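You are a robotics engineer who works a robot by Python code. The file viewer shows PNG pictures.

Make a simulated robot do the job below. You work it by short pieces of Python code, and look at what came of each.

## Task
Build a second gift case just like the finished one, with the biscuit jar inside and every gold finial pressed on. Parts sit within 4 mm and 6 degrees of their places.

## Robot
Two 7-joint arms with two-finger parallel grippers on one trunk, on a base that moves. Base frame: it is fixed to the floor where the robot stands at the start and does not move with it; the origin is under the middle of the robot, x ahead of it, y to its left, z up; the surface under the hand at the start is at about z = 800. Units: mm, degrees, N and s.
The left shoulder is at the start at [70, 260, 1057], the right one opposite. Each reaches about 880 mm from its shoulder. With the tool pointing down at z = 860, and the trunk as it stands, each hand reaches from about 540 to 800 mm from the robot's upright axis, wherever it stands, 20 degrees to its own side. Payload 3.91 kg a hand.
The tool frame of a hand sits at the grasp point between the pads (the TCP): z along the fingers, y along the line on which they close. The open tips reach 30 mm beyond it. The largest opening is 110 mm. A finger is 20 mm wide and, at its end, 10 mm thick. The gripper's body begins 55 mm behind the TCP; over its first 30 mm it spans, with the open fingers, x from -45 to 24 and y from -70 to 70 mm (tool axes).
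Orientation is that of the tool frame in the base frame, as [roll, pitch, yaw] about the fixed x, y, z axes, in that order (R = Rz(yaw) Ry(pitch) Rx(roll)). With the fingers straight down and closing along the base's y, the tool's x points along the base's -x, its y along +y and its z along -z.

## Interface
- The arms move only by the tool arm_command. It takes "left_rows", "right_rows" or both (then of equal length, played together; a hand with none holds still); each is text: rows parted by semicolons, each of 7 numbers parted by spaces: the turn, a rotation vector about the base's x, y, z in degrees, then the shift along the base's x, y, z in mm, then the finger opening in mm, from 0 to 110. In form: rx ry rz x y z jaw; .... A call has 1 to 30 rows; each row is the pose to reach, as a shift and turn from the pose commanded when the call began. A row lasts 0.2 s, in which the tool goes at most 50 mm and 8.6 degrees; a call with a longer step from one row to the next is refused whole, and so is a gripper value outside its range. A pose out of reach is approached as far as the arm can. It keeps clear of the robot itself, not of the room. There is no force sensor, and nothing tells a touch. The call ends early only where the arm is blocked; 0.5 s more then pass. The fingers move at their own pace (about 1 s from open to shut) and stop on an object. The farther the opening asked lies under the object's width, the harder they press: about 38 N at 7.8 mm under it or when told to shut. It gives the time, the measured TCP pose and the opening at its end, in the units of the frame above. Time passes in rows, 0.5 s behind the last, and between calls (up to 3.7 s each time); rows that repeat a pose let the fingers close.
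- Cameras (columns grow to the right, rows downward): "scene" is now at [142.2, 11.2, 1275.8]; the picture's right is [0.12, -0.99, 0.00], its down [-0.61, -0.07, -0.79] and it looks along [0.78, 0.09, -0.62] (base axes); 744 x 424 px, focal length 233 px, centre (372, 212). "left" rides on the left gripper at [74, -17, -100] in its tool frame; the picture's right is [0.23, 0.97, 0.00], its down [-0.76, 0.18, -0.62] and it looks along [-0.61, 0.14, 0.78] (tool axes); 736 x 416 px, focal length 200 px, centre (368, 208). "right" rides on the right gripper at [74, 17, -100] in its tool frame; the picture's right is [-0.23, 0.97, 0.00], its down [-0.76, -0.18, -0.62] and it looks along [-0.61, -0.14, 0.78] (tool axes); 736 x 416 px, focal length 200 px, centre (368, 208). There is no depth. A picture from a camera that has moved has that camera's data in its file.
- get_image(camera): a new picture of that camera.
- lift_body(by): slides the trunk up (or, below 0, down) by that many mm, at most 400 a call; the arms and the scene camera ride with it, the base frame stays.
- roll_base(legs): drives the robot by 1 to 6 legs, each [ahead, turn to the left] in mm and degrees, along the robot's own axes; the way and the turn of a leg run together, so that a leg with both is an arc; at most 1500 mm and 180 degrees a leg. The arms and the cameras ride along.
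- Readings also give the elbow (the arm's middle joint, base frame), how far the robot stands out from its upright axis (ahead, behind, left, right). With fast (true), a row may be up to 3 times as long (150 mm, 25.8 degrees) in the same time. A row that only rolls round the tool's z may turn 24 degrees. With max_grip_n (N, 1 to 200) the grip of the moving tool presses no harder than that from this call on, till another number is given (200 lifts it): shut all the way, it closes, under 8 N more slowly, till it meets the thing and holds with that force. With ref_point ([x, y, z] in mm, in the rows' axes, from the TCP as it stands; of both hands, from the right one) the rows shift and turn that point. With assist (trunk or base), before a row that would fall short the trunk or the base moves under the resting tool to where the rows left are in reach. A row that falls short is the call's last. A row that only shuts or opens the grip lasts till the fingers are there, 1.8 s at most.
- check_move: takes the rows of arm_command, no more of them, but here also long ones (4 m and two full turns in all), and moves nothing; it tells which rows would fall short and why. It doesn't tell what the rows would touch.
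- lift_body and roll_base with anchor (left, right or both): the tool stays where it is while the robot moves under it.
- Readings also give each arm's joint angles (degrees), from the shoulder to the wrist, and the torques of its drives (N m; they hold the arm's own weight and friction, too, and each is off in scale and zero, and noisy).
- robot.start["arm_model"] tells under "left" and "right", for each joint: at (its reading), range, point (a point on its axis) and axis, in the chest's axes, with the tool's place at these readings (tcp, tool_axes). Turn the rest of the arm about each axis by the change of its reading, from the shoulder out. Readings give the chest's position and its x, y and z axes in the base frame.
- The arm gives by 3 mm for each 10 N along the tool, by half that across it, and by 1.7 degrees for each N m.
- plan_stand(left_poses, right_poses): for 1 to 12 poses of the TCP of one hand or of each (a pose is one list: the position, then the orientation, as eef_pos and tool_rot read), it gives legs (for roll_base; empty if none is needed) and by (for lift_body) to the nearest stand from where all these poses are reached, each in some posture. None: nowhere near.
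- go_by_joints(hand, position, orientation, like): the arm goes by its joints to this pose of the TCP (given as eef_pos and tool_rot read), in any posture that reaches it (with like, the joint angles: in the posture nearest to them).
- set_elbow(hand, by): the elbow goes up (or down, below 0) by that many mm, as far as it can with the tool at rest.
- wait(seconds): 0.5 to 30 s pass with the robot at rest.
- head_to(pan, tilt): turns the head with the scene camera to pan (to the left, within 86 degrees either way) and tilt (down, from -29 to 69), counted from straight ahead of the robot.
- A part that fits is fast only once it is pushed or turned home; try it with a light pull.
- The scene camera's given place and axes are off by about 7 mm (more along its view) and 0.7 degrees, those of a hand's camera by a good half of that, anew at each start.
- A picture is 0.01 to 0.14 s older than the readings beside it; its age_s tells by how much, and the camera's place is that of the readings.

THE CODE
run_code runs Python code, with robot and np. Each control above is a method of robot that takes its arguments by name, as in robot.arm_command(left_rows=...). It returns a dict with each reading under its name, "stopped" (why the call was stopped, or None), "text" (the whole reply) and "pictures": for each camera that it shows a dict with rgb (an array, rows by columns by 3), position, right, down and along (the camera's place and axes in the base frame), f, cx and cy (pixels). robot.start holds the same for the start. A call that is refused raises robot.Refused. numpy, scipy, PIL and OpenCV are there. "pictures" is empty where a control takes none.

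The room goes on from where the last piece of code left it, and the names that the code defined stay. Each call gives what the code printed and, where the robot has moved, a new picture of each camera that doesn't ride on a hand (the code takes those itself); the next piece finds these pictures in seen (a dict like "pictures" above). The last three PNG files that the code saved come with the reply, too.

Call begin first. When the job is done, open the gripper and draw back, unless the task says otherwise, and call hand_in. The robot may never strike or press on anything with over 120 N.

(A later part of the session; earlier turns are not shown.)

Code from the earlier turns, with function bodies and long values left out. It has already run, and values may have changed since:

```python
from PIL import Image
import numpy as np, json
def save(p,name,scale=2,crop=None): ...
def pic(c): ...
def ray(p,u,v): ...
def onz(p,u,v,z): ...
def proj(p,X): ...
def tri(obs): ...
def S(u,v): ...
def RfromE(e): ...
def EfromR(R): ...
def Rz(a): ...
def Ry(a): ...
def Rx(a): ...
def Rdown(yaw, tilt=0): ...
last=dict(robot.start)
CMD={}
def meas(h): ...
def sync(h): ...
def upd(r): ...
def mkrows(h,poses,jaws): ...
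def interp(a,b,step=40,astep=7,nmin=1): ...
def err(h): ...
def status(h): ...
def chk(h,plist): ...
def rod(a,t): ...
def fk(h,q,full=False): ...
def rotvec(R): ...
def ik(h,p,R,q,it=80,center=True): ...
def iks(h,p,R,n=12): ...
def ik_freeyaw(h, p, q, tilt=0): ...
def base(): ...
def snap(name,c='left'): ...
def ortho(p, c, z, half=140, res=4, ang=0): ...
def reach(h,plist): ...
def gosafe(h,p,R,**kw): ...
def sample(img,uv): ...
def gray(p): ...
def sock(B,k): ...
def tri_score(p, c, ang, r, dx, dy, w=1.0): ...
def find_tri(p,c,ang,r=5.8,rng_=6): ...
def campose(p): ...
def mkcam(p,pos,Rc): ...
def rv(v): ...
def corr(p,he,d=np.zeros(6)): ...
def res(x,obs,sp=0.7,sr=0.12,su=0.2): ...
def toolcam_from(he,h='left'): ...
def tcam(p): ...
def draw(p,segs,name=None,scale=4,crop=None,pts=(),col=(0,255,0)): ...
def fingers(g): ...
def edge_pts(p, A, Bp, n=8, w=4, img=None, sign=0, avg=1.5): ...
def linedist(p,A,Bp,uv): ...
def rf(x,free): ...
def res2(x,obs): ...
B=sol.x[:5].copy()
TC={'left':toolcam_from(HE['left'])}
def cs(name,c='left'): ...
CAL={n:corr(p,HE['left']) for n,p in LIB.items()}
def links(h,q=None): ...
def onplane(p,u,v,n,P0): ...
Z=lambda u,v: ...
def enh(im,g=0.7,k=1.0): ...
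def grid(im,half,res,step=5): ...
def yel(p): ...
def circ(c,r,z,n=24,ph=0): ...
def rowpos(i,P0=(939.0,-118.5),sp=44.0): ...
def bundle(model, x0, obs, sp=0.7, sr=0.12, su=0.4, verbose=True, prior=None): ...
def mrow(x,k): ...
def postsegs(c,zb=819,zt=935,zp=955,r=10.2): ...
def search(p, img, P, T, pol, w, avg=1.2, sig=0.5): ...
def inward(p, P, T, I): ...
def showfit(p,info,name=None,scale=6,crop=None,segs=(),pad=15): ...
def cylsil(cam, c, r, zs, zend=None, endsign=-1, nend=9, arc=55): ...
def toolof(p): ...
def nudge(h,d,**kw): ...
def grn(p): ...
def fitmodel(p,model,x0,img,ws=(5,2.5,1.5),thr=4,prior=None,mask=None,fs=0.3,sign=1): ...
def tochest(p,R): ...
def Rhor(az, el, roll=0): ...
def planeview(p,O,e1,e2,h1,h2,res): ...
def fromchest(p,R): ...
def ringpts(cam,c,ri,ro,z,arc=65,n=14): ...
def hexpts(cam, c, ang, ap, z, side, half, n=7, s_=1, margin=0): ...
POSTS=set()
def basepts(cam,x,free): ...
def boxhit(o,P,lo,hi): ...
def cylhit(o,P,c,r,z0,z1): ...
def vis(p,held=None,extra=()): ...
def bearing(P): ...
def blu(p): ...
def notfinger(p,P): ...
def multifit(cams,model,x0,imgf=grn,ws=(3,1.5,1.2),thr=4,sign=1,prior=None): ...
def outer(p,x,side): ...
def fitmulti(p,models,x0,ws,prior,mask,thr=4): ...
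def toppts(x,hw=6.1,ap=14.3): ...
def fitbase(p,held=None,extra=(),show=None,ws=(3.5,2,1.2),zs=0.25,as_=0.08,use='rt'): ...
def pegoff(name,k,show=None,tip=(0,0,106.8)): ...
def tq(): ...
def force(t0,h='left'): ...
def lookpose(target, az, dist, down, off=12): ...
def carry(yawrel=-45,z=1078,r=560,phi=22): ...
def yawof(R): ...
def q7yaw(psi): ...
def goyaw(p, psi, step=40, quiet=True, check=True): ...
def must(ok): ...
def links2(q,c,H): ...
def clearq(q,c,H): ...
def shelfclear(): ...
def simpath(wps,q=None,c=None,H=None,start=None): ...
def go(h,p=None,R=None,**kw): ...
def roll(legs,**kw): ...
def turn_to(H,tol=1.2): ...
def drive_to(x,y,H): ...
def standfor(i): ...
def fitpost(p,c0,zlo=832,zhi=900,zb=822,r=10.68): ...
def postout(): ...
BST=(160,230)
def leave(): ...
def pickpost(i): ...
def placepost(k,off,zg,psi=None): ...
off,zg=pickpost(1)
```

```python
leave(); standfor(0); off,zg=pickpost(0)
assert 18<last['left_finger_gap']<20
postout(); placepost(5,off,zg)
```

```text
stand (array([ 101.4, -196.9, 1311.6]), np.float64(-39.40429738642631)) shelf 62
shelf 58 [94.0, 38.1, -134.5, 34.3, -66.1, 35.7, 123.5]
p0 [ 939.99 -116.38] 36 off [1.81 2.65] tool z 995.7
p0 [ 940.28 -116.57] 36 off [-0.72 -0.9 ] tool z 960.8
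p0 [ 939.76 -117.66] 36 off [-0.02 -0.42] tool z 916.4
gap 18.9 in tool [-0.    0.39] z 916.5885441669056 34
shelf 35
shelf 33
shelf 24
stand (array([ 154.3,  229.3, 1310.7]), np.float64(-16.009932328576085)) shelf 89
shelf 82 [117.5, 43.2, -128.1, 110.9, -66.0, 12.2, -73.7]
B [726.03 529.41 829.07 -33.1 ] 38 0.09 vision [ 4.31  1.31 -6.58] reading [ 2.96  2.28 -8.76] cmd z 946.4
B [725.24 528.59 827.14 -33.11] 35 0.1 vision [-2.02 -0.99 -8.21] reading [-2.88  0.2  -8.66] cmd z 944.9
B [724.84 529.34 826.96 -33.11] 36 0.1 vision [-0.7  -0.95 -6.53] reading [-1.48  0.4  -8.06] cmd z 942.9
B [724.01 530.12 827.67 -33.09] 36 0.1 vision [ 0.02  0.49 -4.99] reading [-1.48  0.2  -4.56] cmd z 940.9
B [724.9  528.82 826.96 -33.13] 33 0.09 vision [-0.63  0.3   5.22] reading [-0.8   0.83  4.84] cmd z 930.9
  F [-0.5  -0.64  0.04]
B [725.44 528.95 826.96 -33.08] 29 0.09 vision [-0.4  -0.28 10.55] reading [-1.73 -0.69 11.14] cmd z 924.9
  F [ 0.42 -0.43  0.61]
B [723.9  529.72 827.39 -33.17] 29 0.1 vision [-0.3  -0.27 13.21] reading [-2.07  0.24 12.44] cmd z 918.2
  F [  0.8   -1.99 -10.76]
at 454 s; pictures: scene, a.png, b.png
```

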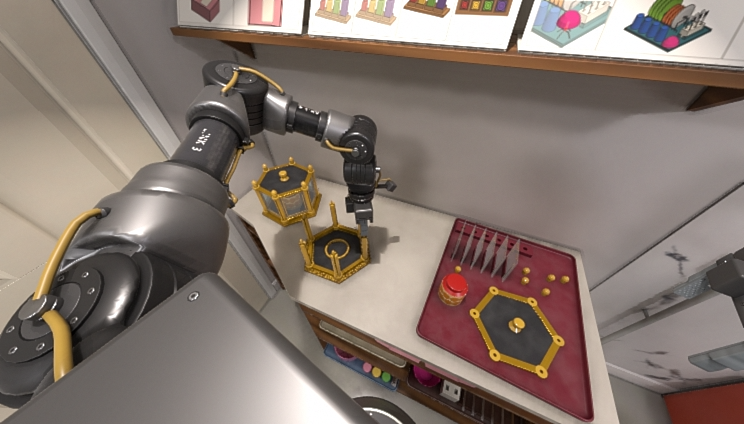

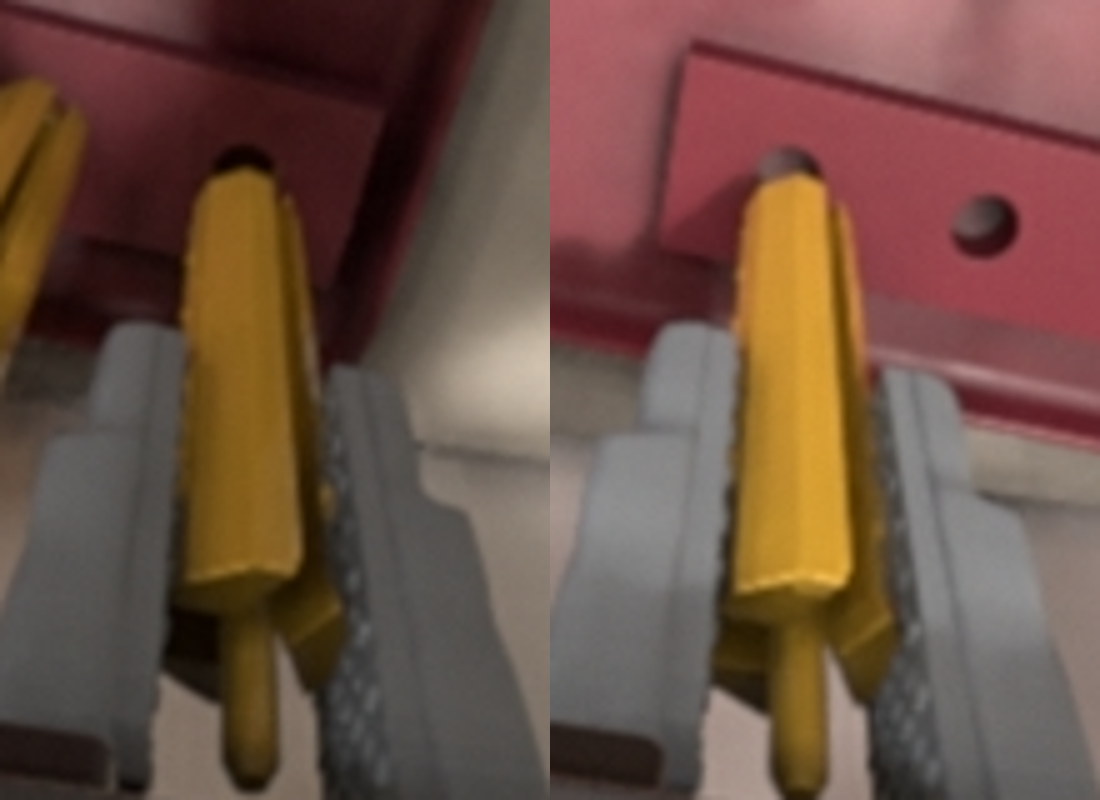

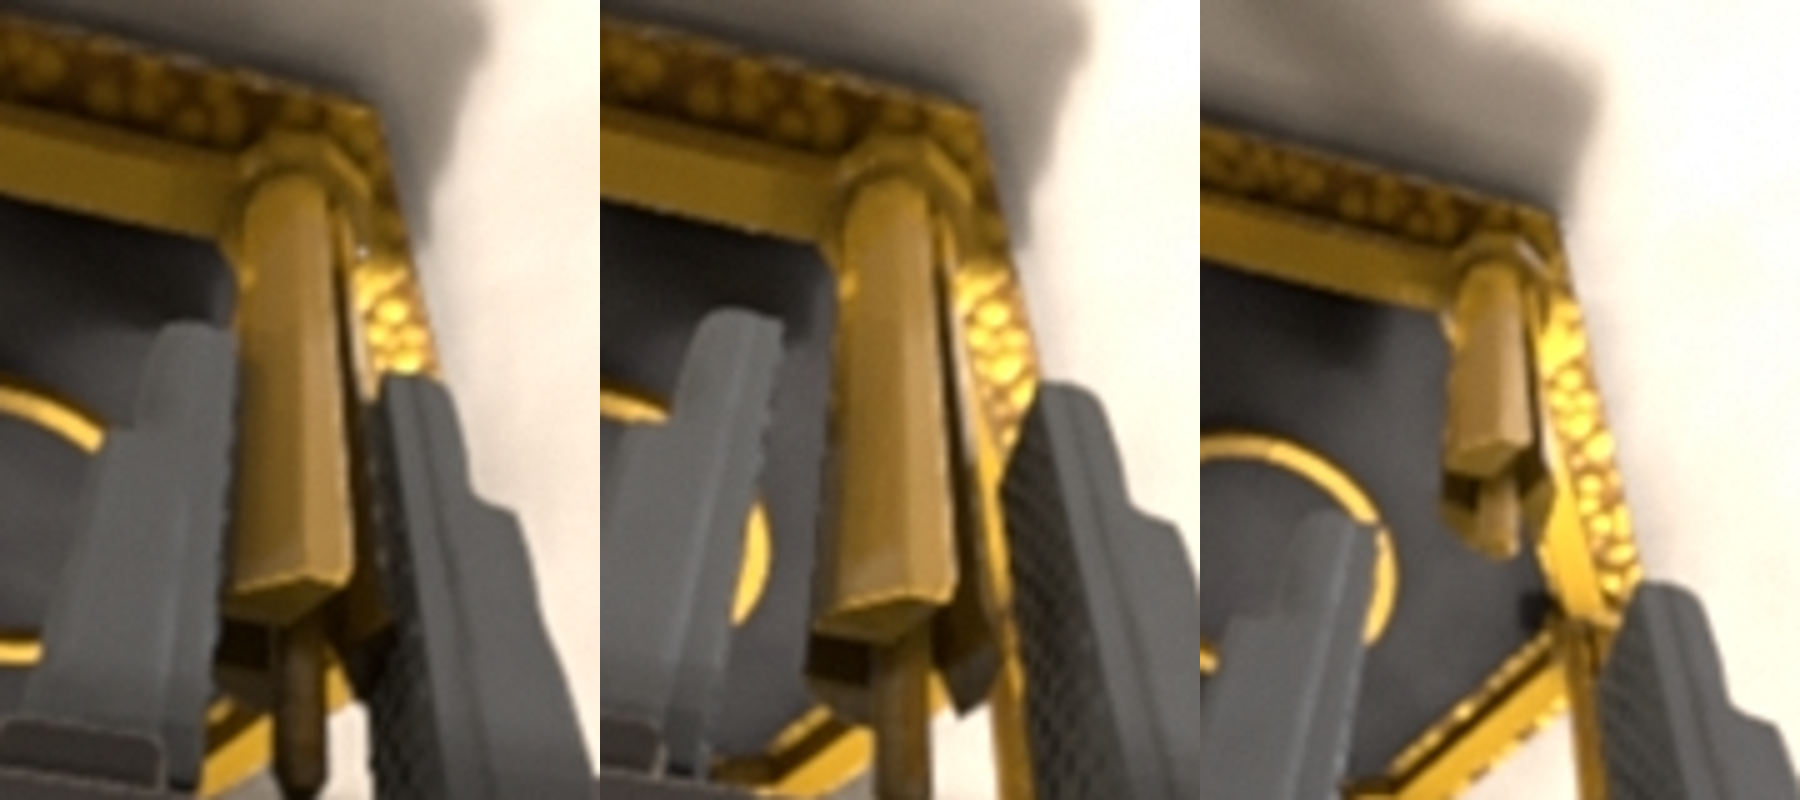

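```python
def relcam(p,held=None,extra=(),zs=1.0):
    # camera re-anchored so that the base sits at its nominal pose B
    Bx,inf=fitbase(p,held,extra,use='r',zs=zs,as_=.2)
    Rr=Rz(B[3]-Bx[3]); pos,Rc=campose(p)
    q=mkcam(p,Rr@(pos-Bx[:3])+B[:3],Rr@Rc); q['fit']=(Bx[:4]-B[:4],inf['n'],inf['mad']); return q
RC={}
def survey(tag,ks=(5,0,1,2,3,4),z=1003):
    for k in ks:
        sk=sock(B,k); psi=B[3]+60*k+180-14; R=Rdown(psi)
        P=np.array([sk[0],sk[1],0])-R@[TC['left'][0][0]+8,TC['left'][0][1],0]; P[2]=z
        goyaw(P,psi); go('left',hold=2,quiet=True)
        RC[tag+str(k)]=relcam(cs(tag+str(k))); print(k,RC[tag+str(k)]['fit'],RC[tag+str(k)]['position']-sk,shelfclear())
p=CMD['left'][0]; go('left',p=(p[0],p[1],1010),quiet=True)
turn_to(-8)
survey('v')
ims=[grid(enh(ortho(RC['v%d'%k],sock(B,k),941,15,20,ang=B[3]+60*k)),15,20) for k in range(6)]
Image.fromarray(np.vstack([np.hstack(ims[:3]),np.hstack(ims[3:])])).save('a.png'); save(RC['v4'],'b.png')
```

```text
5 (array([-0.72,  0.6 , -0.38, -0.05]), 52, 0.1) [  1.64   4.76 267.48] 110
0 (array([ 1.07, -1.72, -0.36,  0.03]), 54, 0.11) [ -5.1    5.52 267.95] 94
1 (array([ 1.02, -0.63, -0.6 ,  0.13]), 55, 0.09) [ -7.61  -1.47 269.2 ] 95
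2 (array([ 0.61,  1.1 , -1.35, -0.09]), 56, 0.1) [ -4.31  -8.08 268.04] 111
3 (array([ 0.33, -0.19, -0.91,  0.15]), 55, 0.1) [  3.83  -6.79 268.5 ] 124
4 (array([-0.17,  1.71,  0.51, -0.05]), 55, 0.1) [  7.31  -0.37 268.08] 122
at 473 s; pictures: scene, a.png, b.png
```

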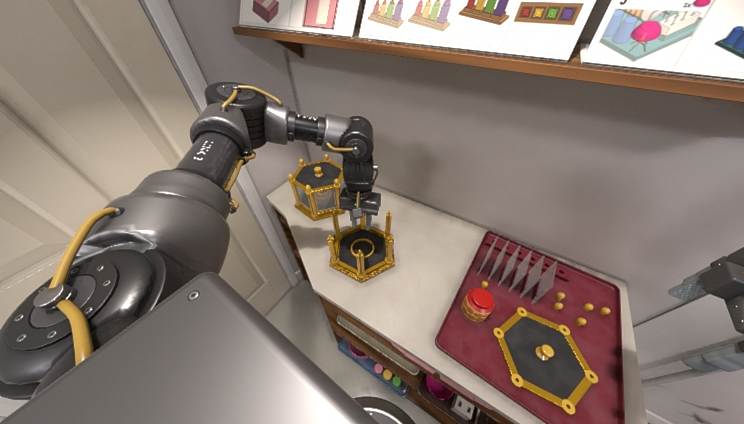

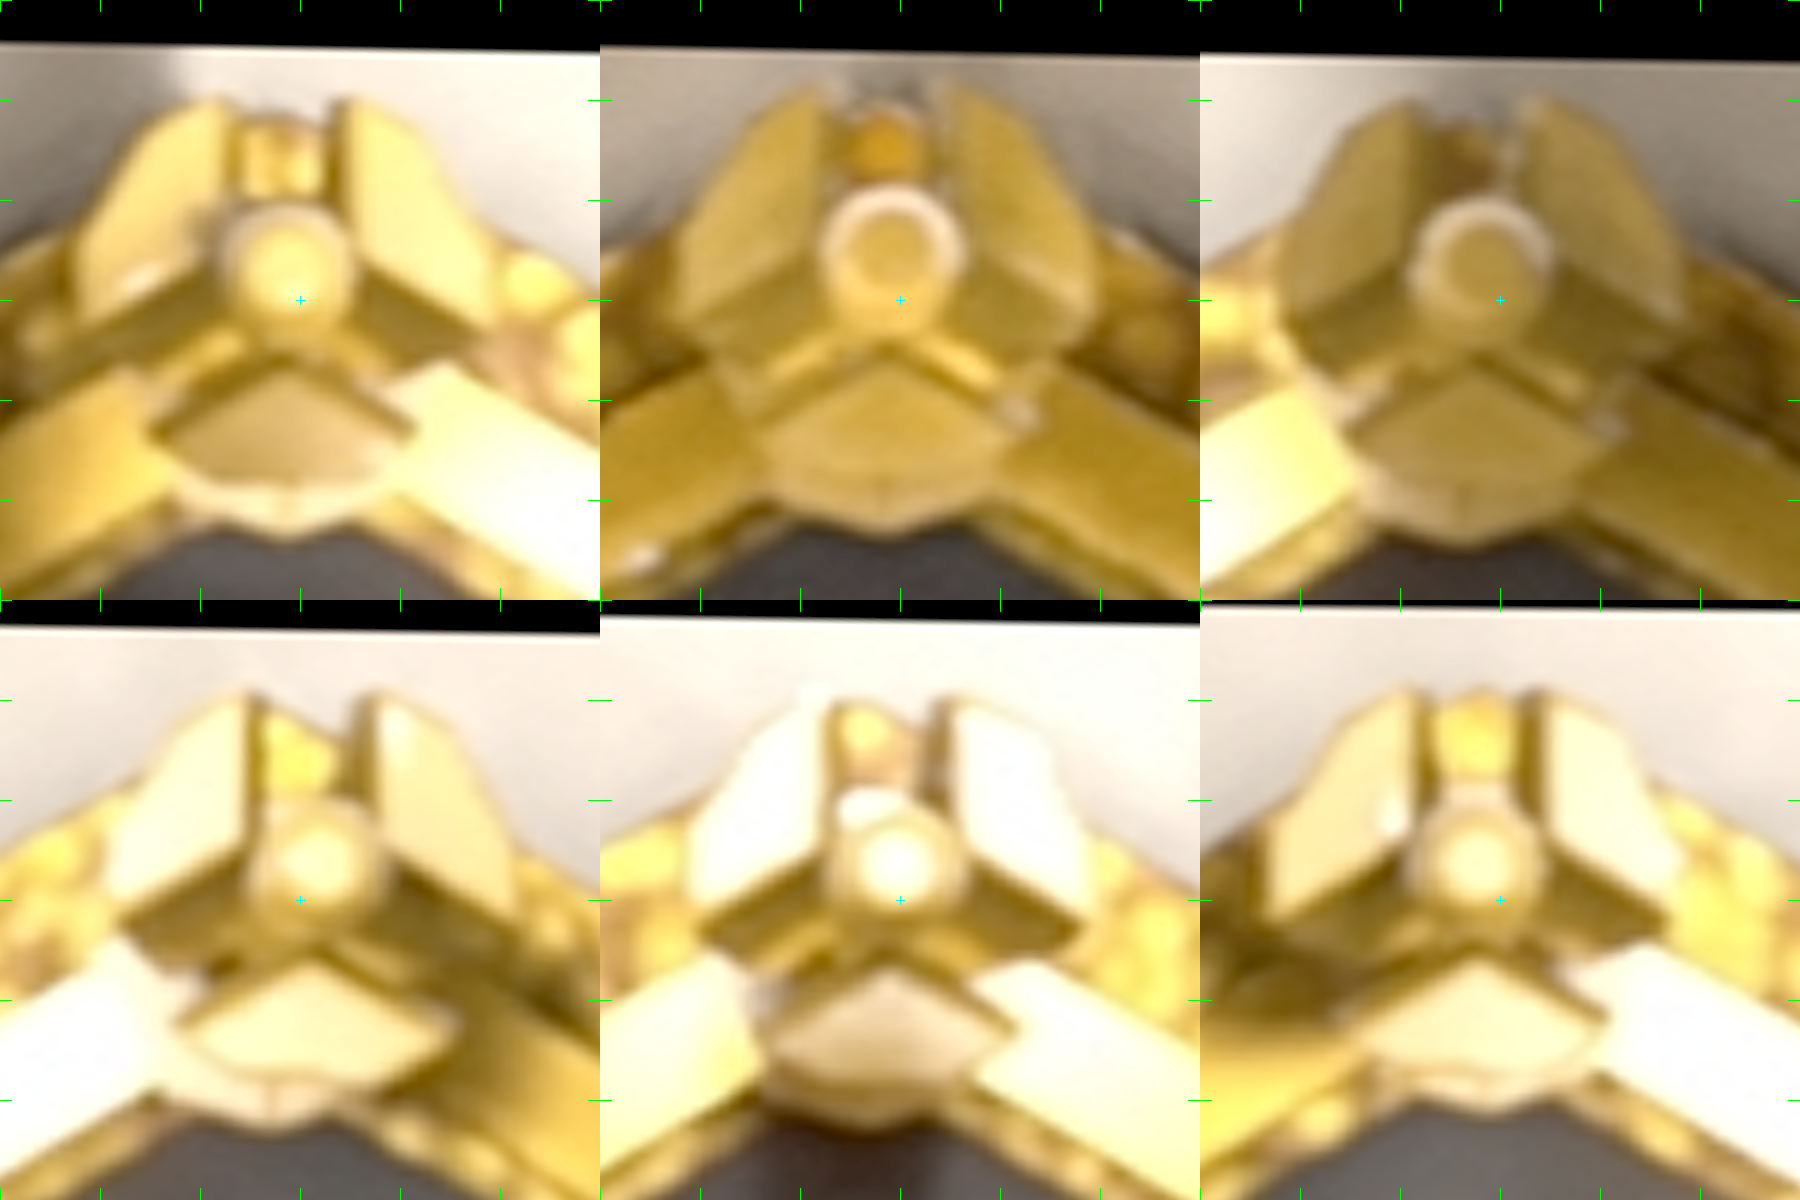

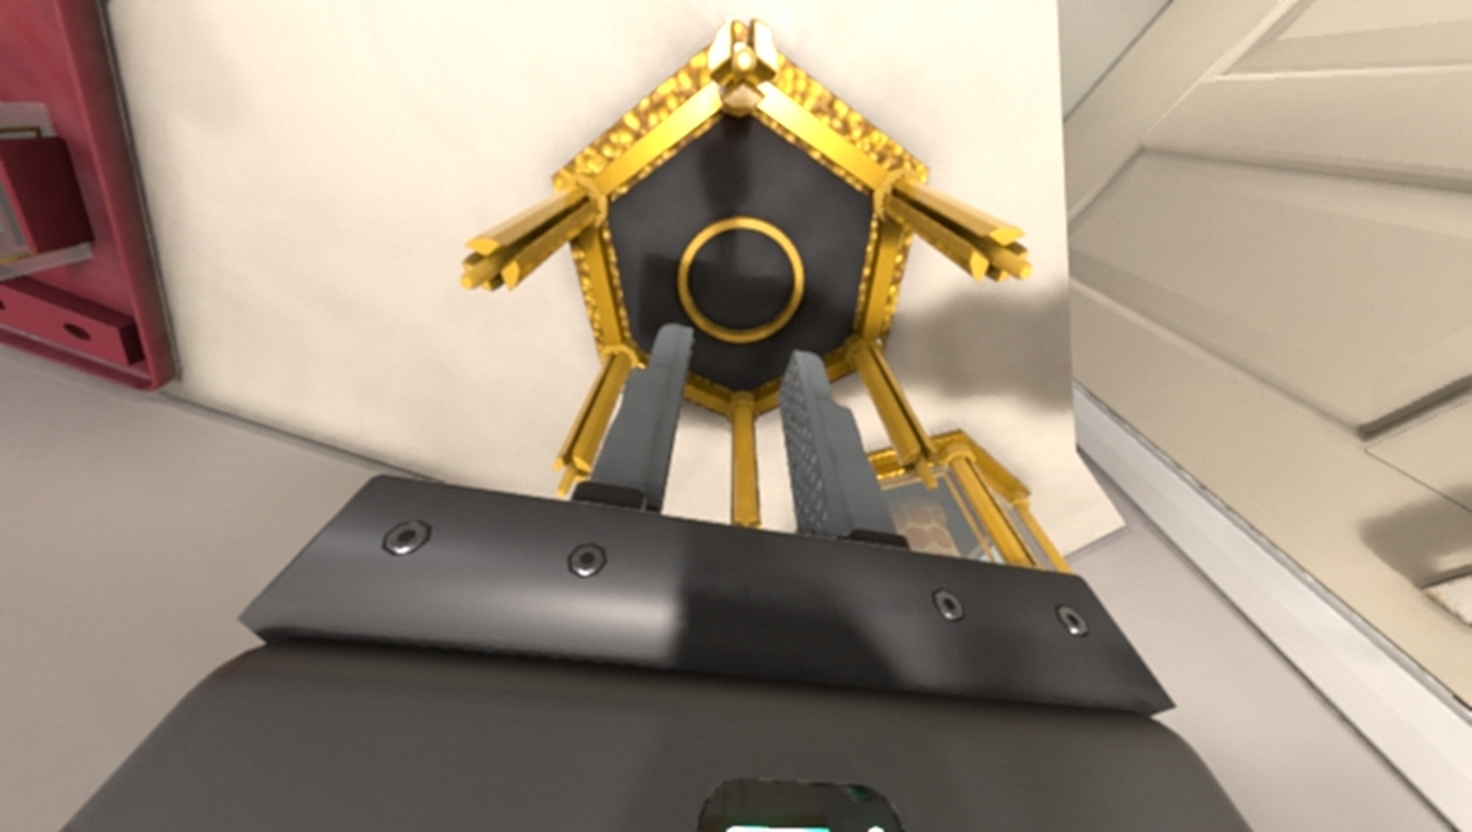

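```python
leave()
PST=(135,-10)
drive_to(*PST,-30)
goyaw((790,40,1000),-30); go('left',hold=2,quiet=True); cs('pn0'); print(shelfclear())
goyaw((840,60,990),-100); go('left',hold=2,quiet=True); cs('pn1'); print(shelfclear())
goyaw((840,170,985),-100); go('left',hold=2,quiet=True); cs('pn2'); print(shelfclear())
save(CAL['pn0'],'a.png',4,(150,0,600,260)); save(CAL['pn2'],'b.png',4,(150,0,600,260))
```

```text
stand (array([ 132.1,   -0.1, 1318.1]), np.float64(-30.239527237731473)) shelf 70
70
60
72
at 494 s; pictures: scene, a.png, b.png
```

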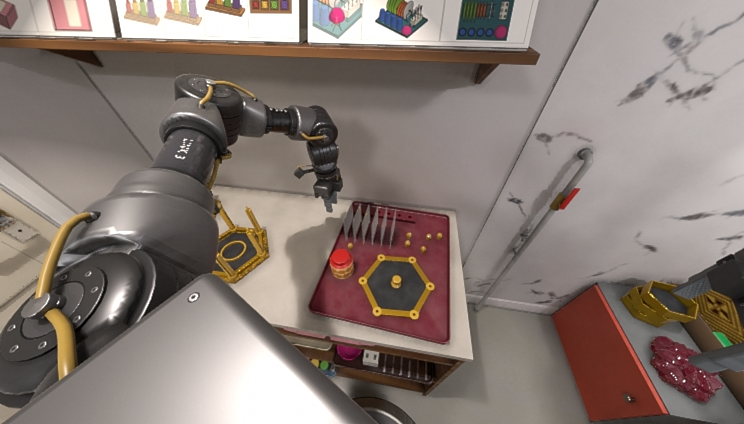

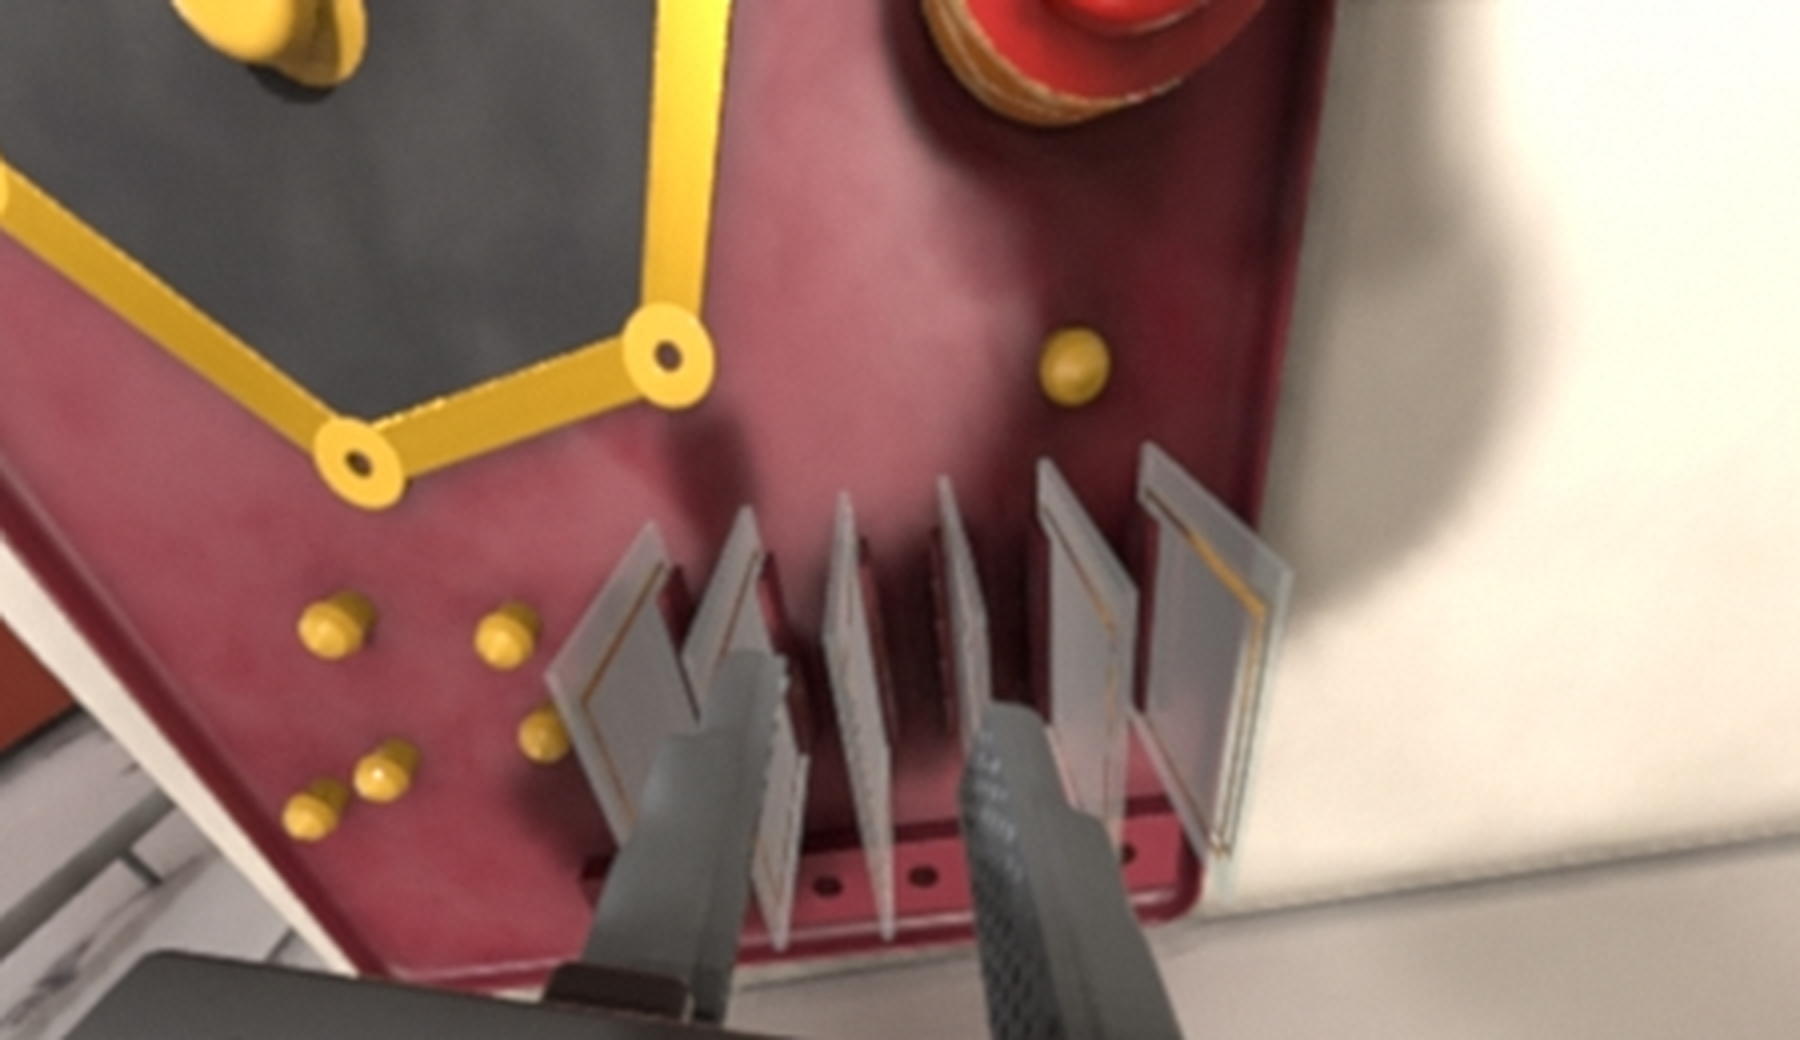

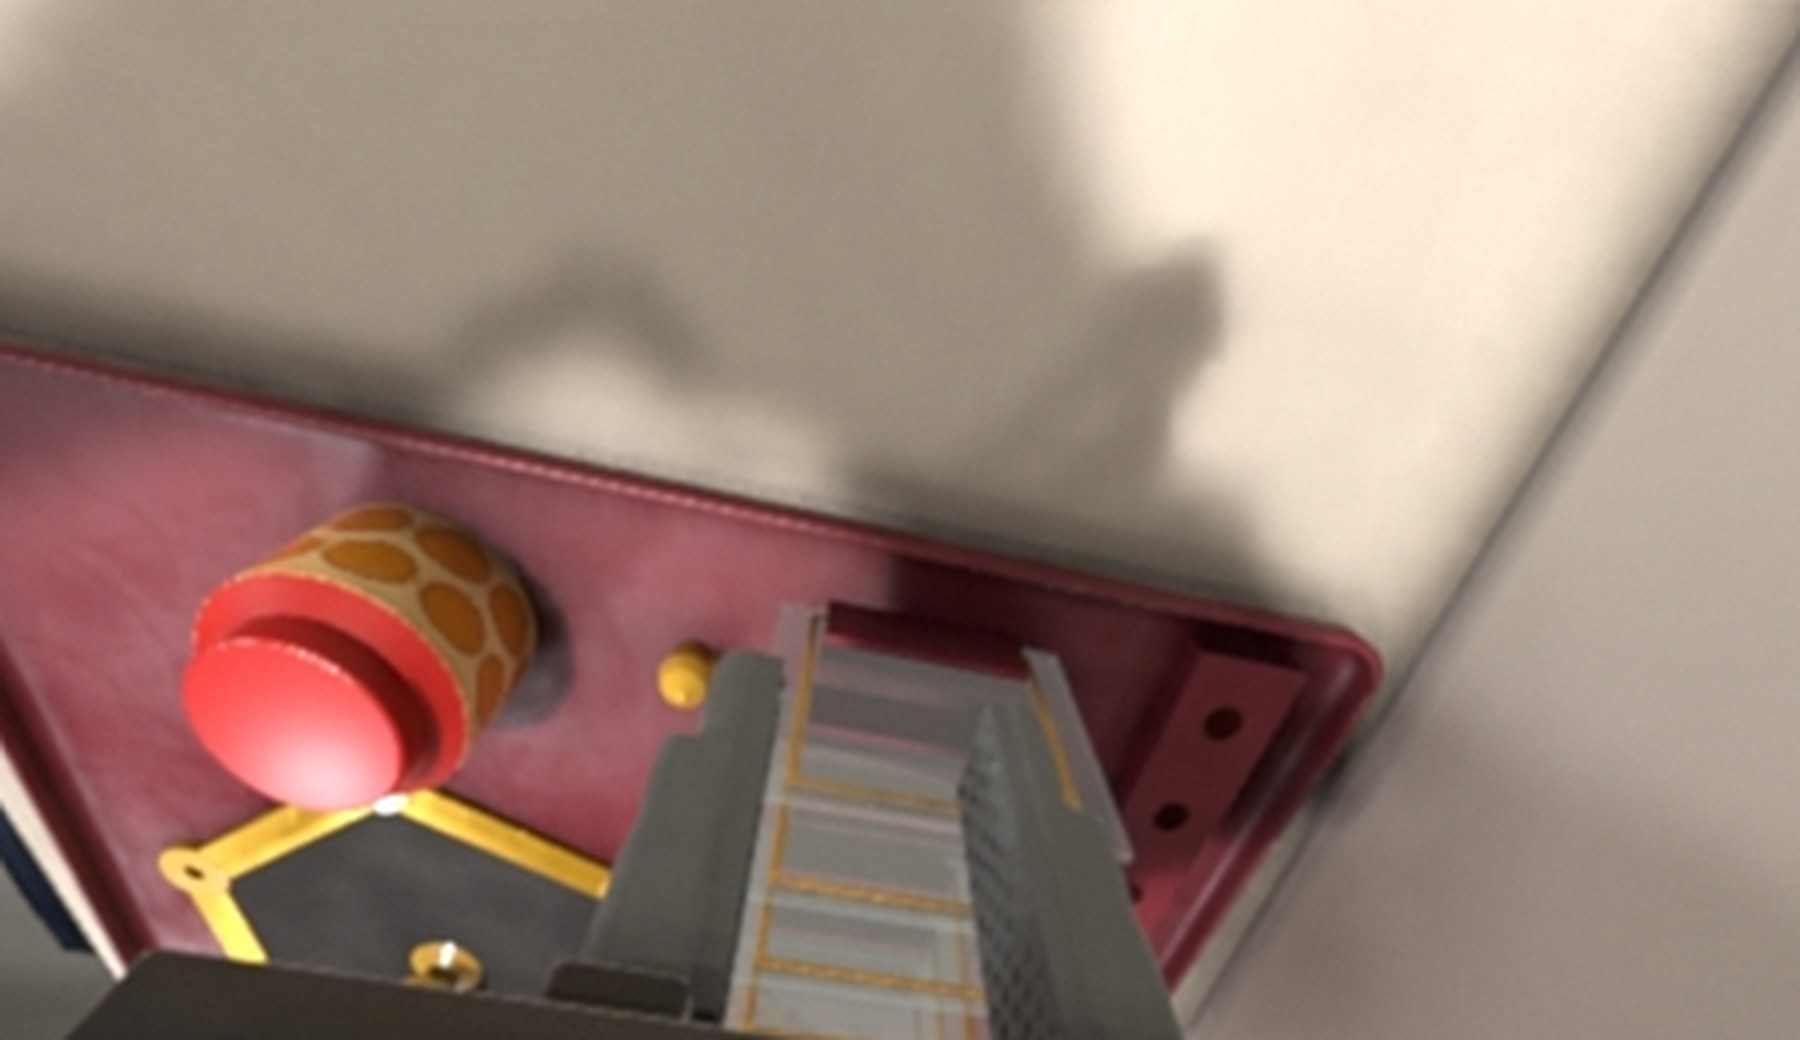

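```python
go('left',jaw=110,hold=2,quiet=True); cs('pn2')
goyaw((850,60,990),-20); go('left',hold=2,quiet=True); cs('pn3')
save(CAL['pn2'],'a.png',10,(310,135,470,235)); save(CAL['pn3'],'b.png',6,(230,10,520,220))
```

```text
at 499 s; pictures: scene, a.png, b.png
```

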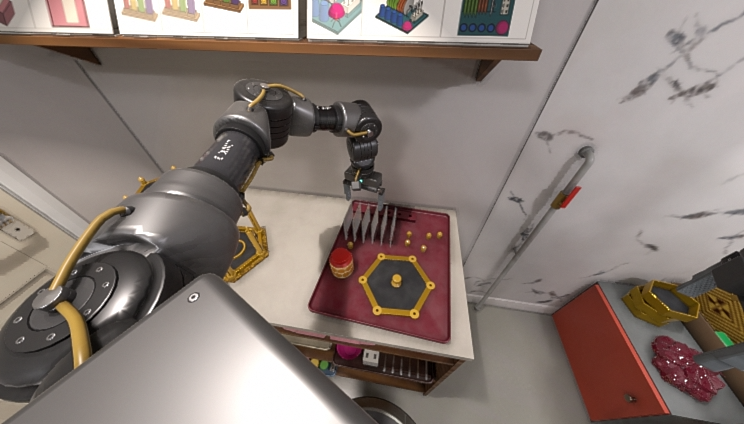

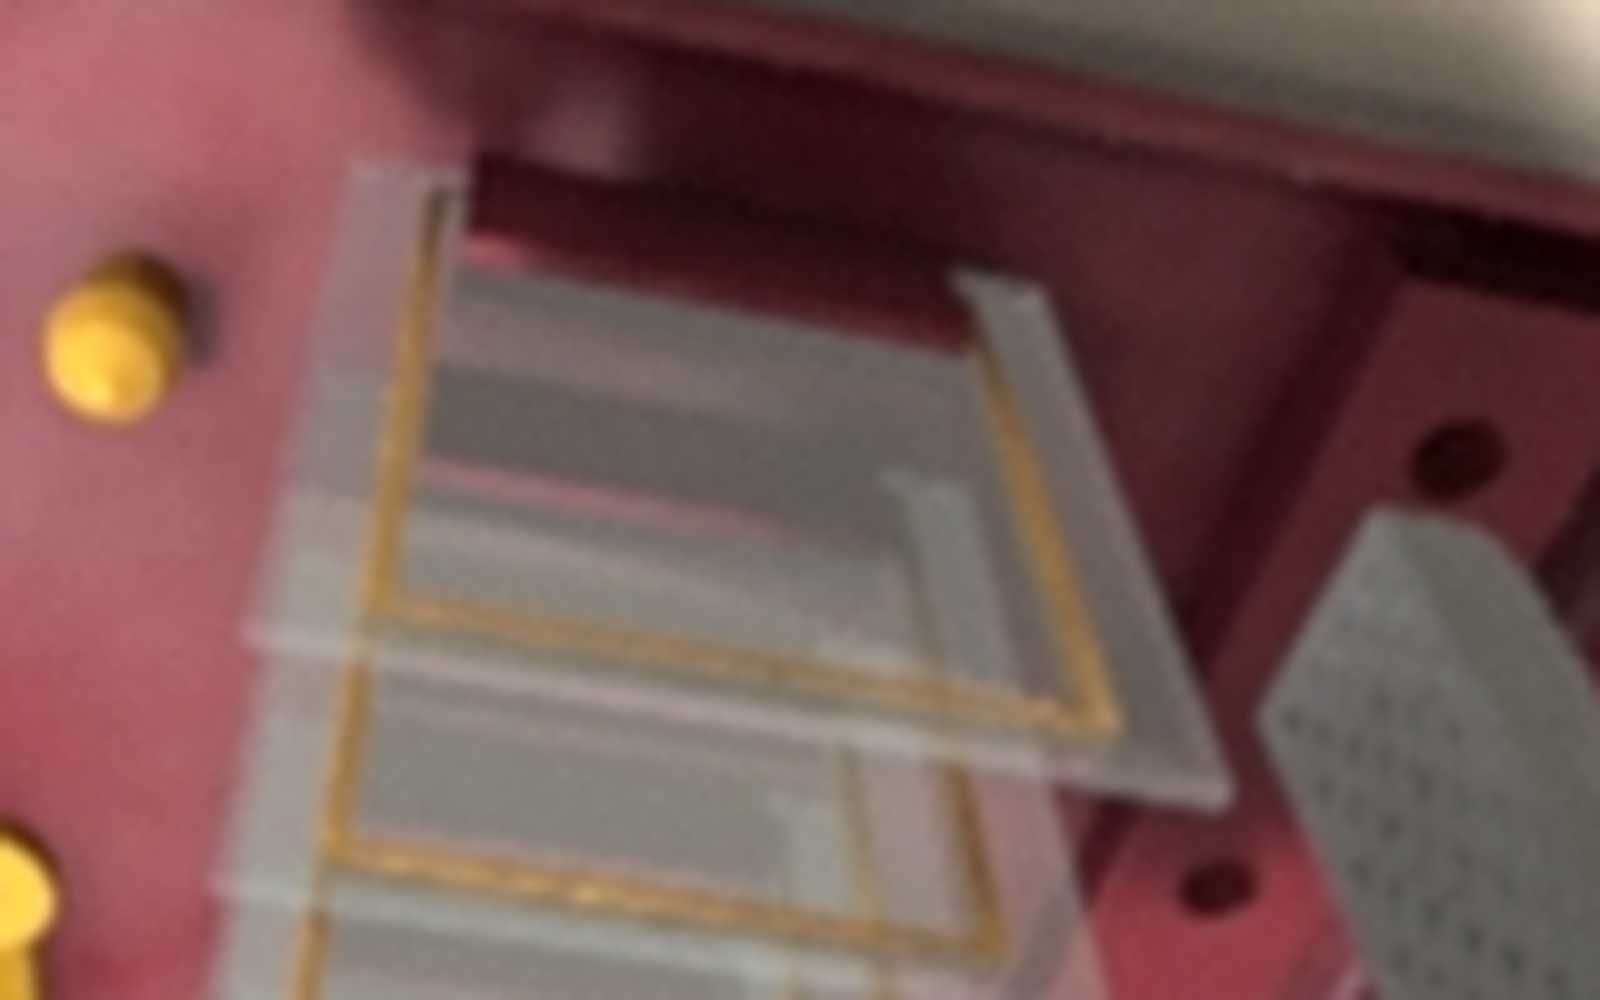

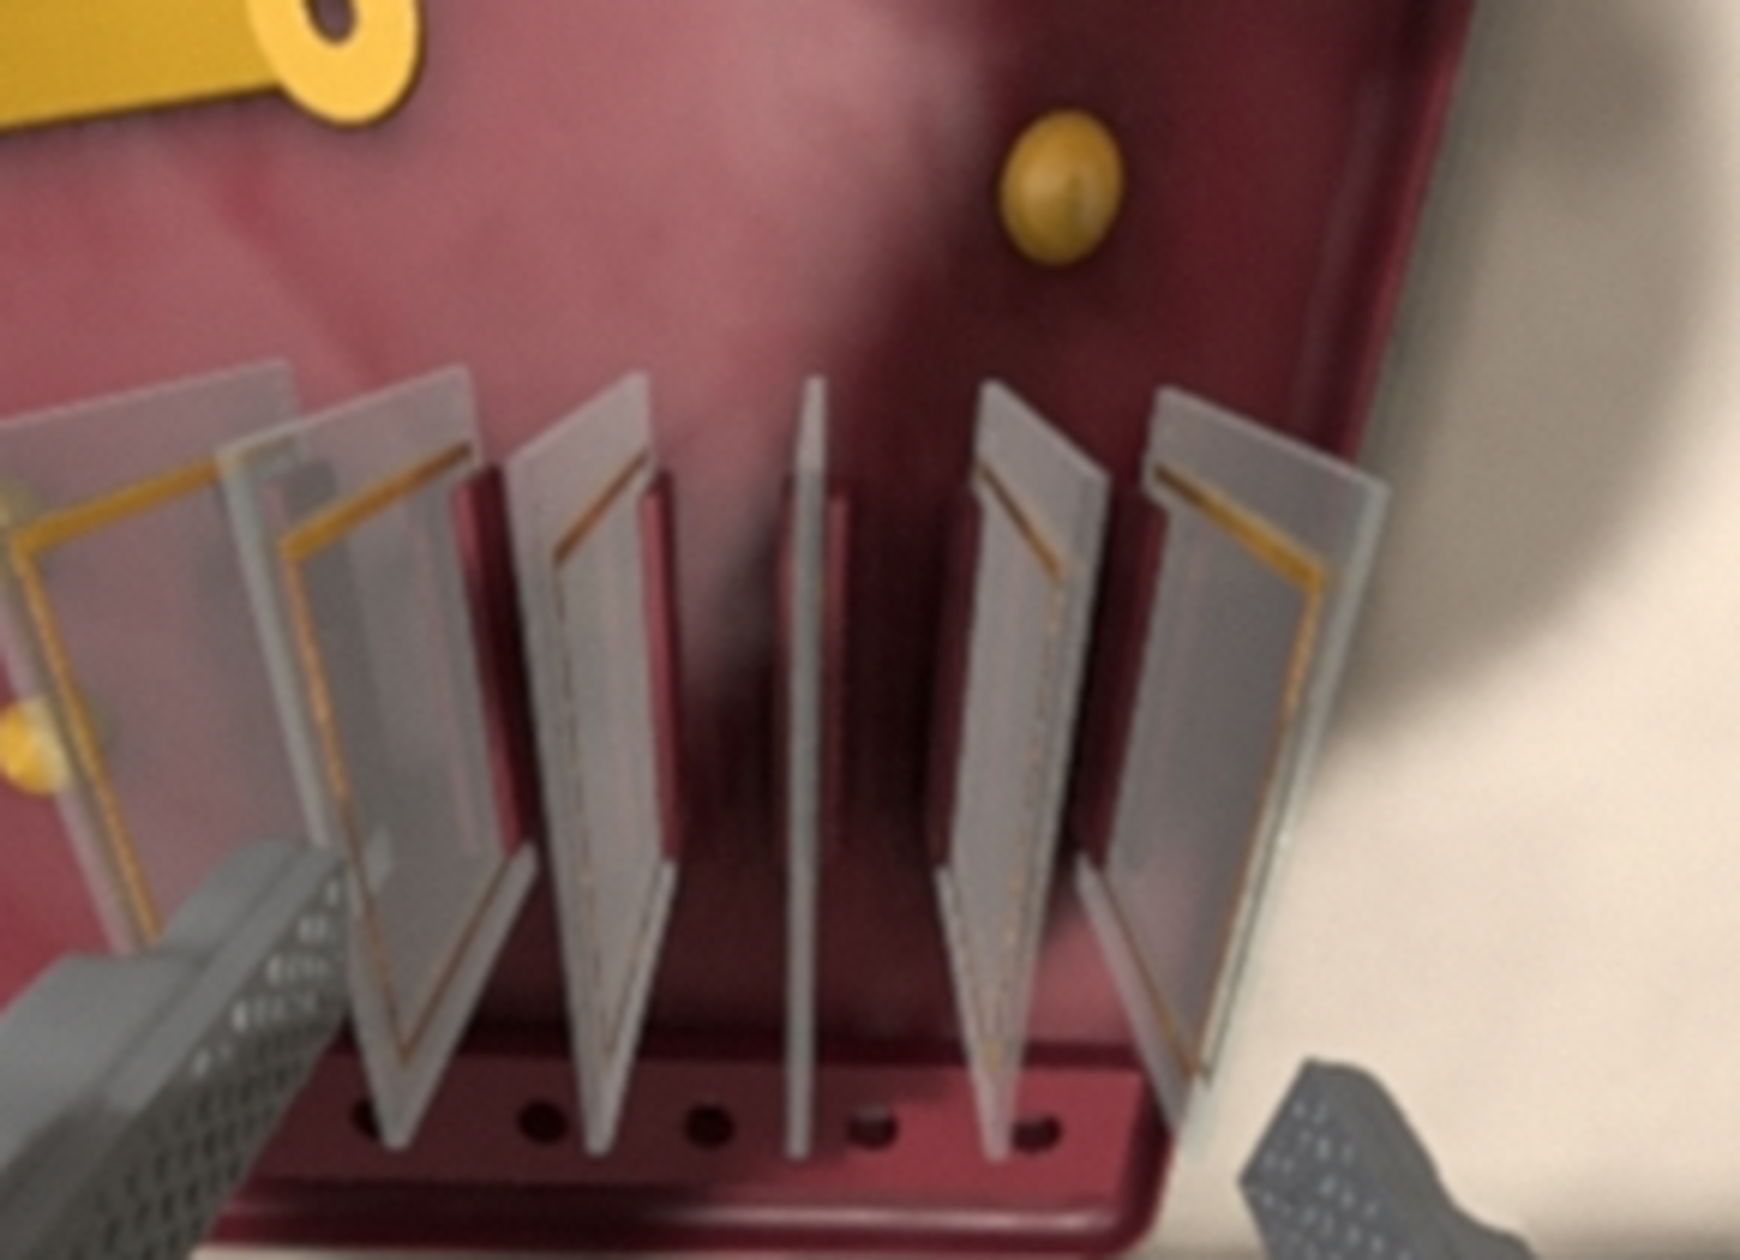

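```python
ob=[]
def add(n,o,s_,lst):
    for key,u,v in lst: ob.append((n,key,o[0]+u/s_,o[1]+v/s_))
NB,NT,FT,FB=(-1,0),(-1,1),(1,1),(1,0)
add('pn3',(230,10),6,[((i,NB),u,v) for i,(u,v) in enumerate([(278,363),(458,368),(639,373),(815,376),(989,381),(1165,388)])]+[((i+1,NT),u,v) for i,(u,v) in enumerate([(222,448),(513,460),(808,470),(1098,478),(1381,487)])]+[((i+1,FT),u,v) for i,(u,v) in enumerate([(395,1147),(597,1153),(799,1157),(996,1160)])])
add('pn2',(310,135),10,[((5,NT),248,635),((5,FT),1228,800),((5,NB),355,168),((5,FB),1040,290),((4,NT),215,882)])
add('pn0',(150,0),4,[((i,NB),u,v) for i,(u,v) in enumerate([(651,523),(746,508),(844,493),(943,477),(1045,459),(1149,443)])]+[((0,NT),549,680),((1,NT),686,660),((2,NT),827,638),((4,NT),1131,593),((5,NT),1290,571),((1,FT),781,946),((2,FT),888,938)])
add('t1',(0,0),2,[((i,FT),u,v) for i,(u,v) in enumerate([(607,189),(687,199),(764,210),(840,219),(913,227),(984,236)])])
def mpane(x,key):
    i,(s_,t_)=key; a=np.radians(x[2]); ex=np.array([np.cos(a),np.sin(a)]); ey=np.array([-ex[1],ex[0]])
    return np.r_[x[:2]+ey*(i*x[3]+t_*x[7])+ex*s_*x[4]/2,x[6] if t_ else x[5]]
PN,cams_=bundle(mpane,[833,-45,-8.5,34,100,805,917,0],ob)
def panesegs(i): return [[mpane(PN,(i,k_)) for k_ in(NB,NT,FT,FB,NB)]]
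draw(cams_['pn3'],sum([panesegs(i) for i in range(6)],[]),'b.png',6,(230,10,520,220));
```

```text
x [834.16 -46.28  -8.36  34.05 100.82 806.01 920.03  -0.27] sd [0.81 0.87 0.11 0.17 0.52 1.58 0.89 0.25] rms 0.3
{'pn0': array([-0.68,  0.43,  0.  ]), 'pn2': array([-1.22, -0.12,  0.14]), 'pn3': array([ 0.9 , -0.49, -0.14]), 't1': array([0.85, 0.16, 0.  ])}
at 499 s; pictures: b.png
```

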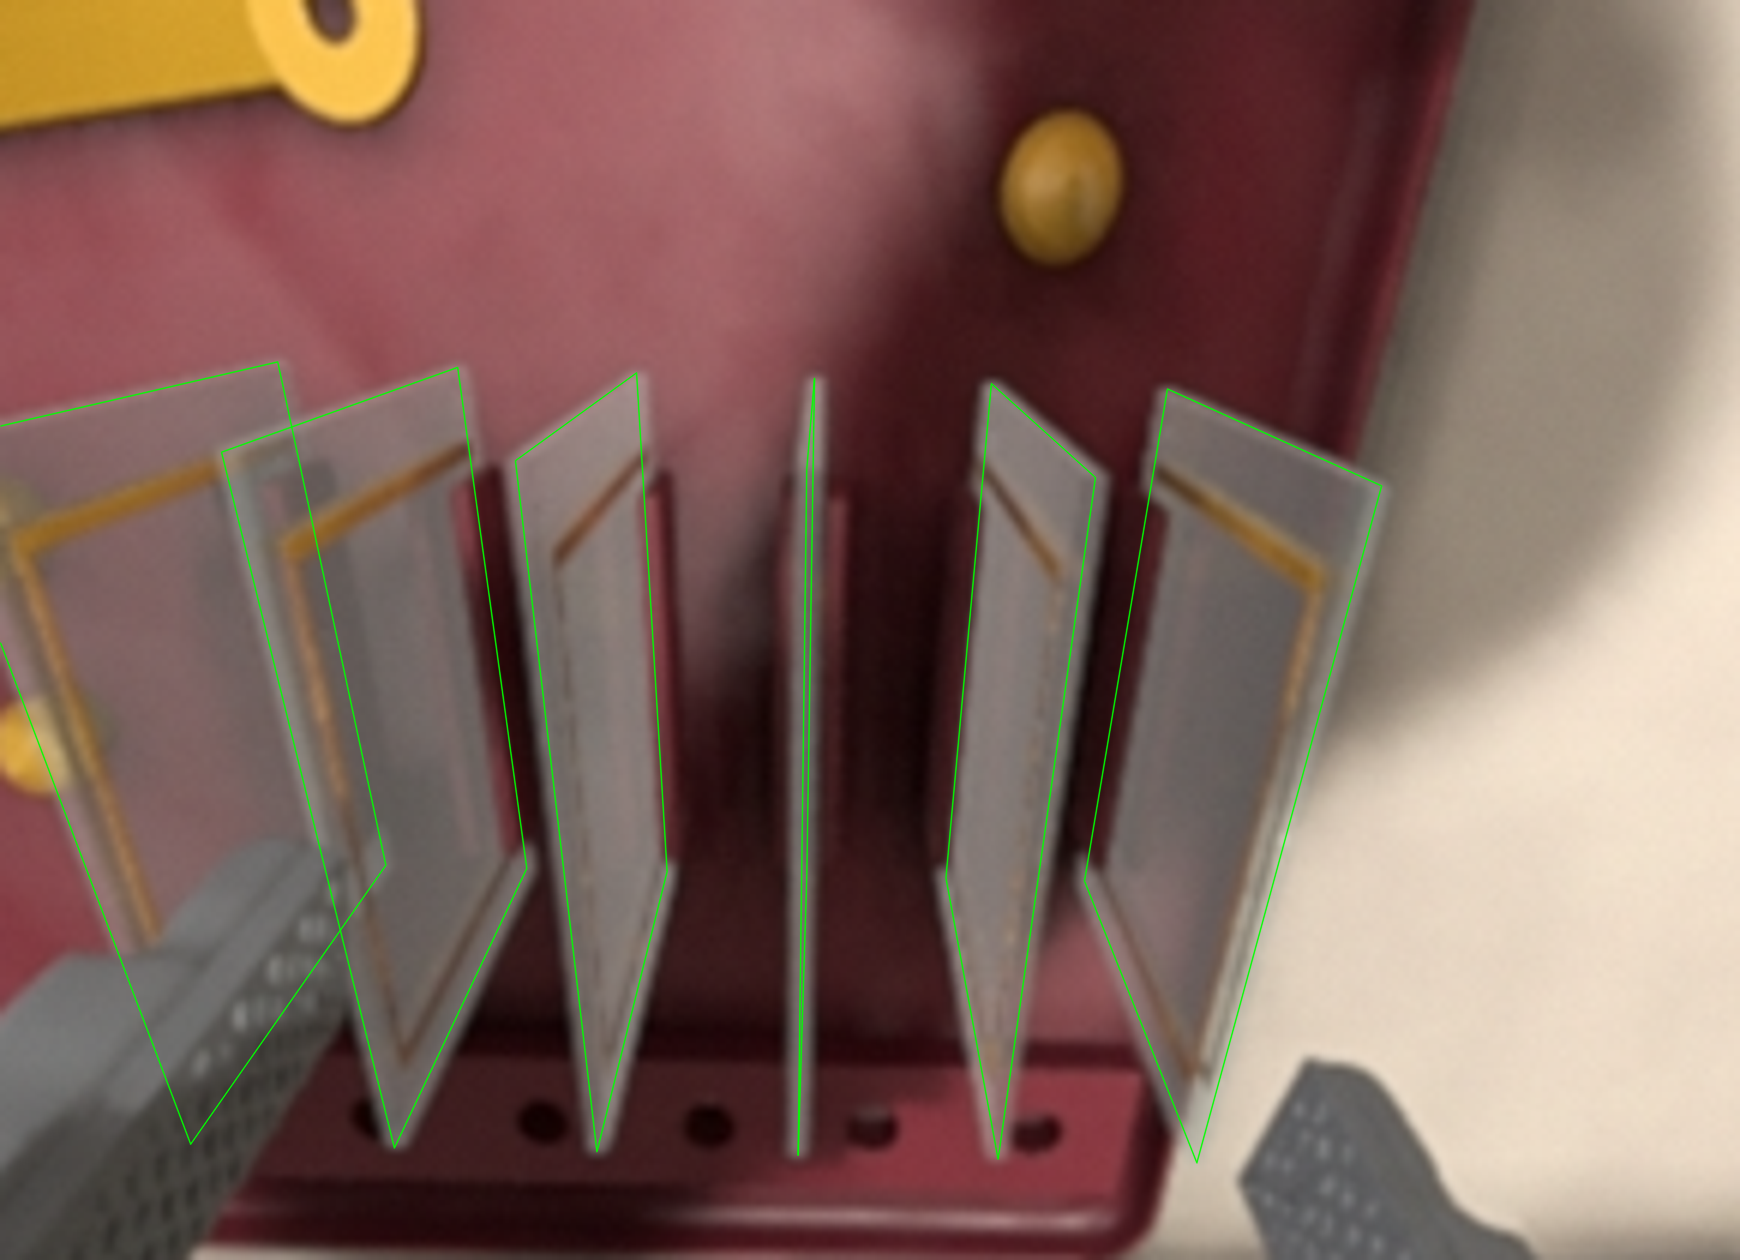

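```python
PW,PH,PT=100.6,114.0,3.0
def panepts(O,ex,ey,up,top=(8,44),n=12):
    # O: centre of the bottom edge; ex toward the camera end; ey away from the camera side; up
    P=[];T=[];I=[]; hw=PW/2; ht=PT/2
    for z in np.linspace(8,PH-6,16): P.append(O+ex*hw+ey*ht+up*z);T.append(up);I.append(-ex-ey)
    for f in(-.5,0,.5): P.append(O+ex*hw+ey*f);T.append(ey);I.append(-ex)
    for f in np.linspace(hw-12,hw-3,5): P.append(O+ex*f-ey*ht);T.append(ex);I.append(ey)
    for f in np.linspace(*top,n): P.append(O+ex*f+ey*ht+up*PH);T.append(ex);I.append(-ey)
    return np.array(P),np.array(T),np.array(I)
def panec(i): return (mpane(PN,(i,NB))+mpane(PN,(i,FB)))/2
YN=PN[2]
def fitpane(p,c0,top=(-20,44),show=None):
    Rr=Rz(YN); best=None
    m=lambda x:panepts(np.array([x[0],x[1],806.]),-Rr[:,0],Rr[:,1],np.array([0,0,1.]),top)
    for dx,dy in((0,0),(0,1.5),(0,-1.5),(2,0),(-2,0)):
        x,inf=fitmodel(p,m,[c0[0]+dx,c0[1]+dy],grn(p),ws=(2.2,1.3,1.0),thr=2.5,mask=vis(p))
        sc_=int((np.abs(inf['r'])<.45).sum())
        if best is None or sc_>best[0]: best=(sc_,x,inf)
    best[2]['good']=best[0]
    if show: showfit(p,best[2],show,7,pad=25)
    return best[1],best[2]
c=panec(5); print(c)
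go('left',jaw=20,quiet=True)
goyaw((c[0],c[1],970),YN,step=25); go('left',hold=2,quiet=True)
a=cs('q5'); tp,tR=toolof(a); x,inf=fitpane(a,c,show='a.png'); print(x,inf['good'],inf['n'],x-tp[:2],tp,shelfclear())
```

```text
[858.91 122.18 806.01]
[857.87 122.09] 36 36 [0.08 1.29] [857.79 120.81 968.94] 79
at 502 s; pictures: scene, a.png
```

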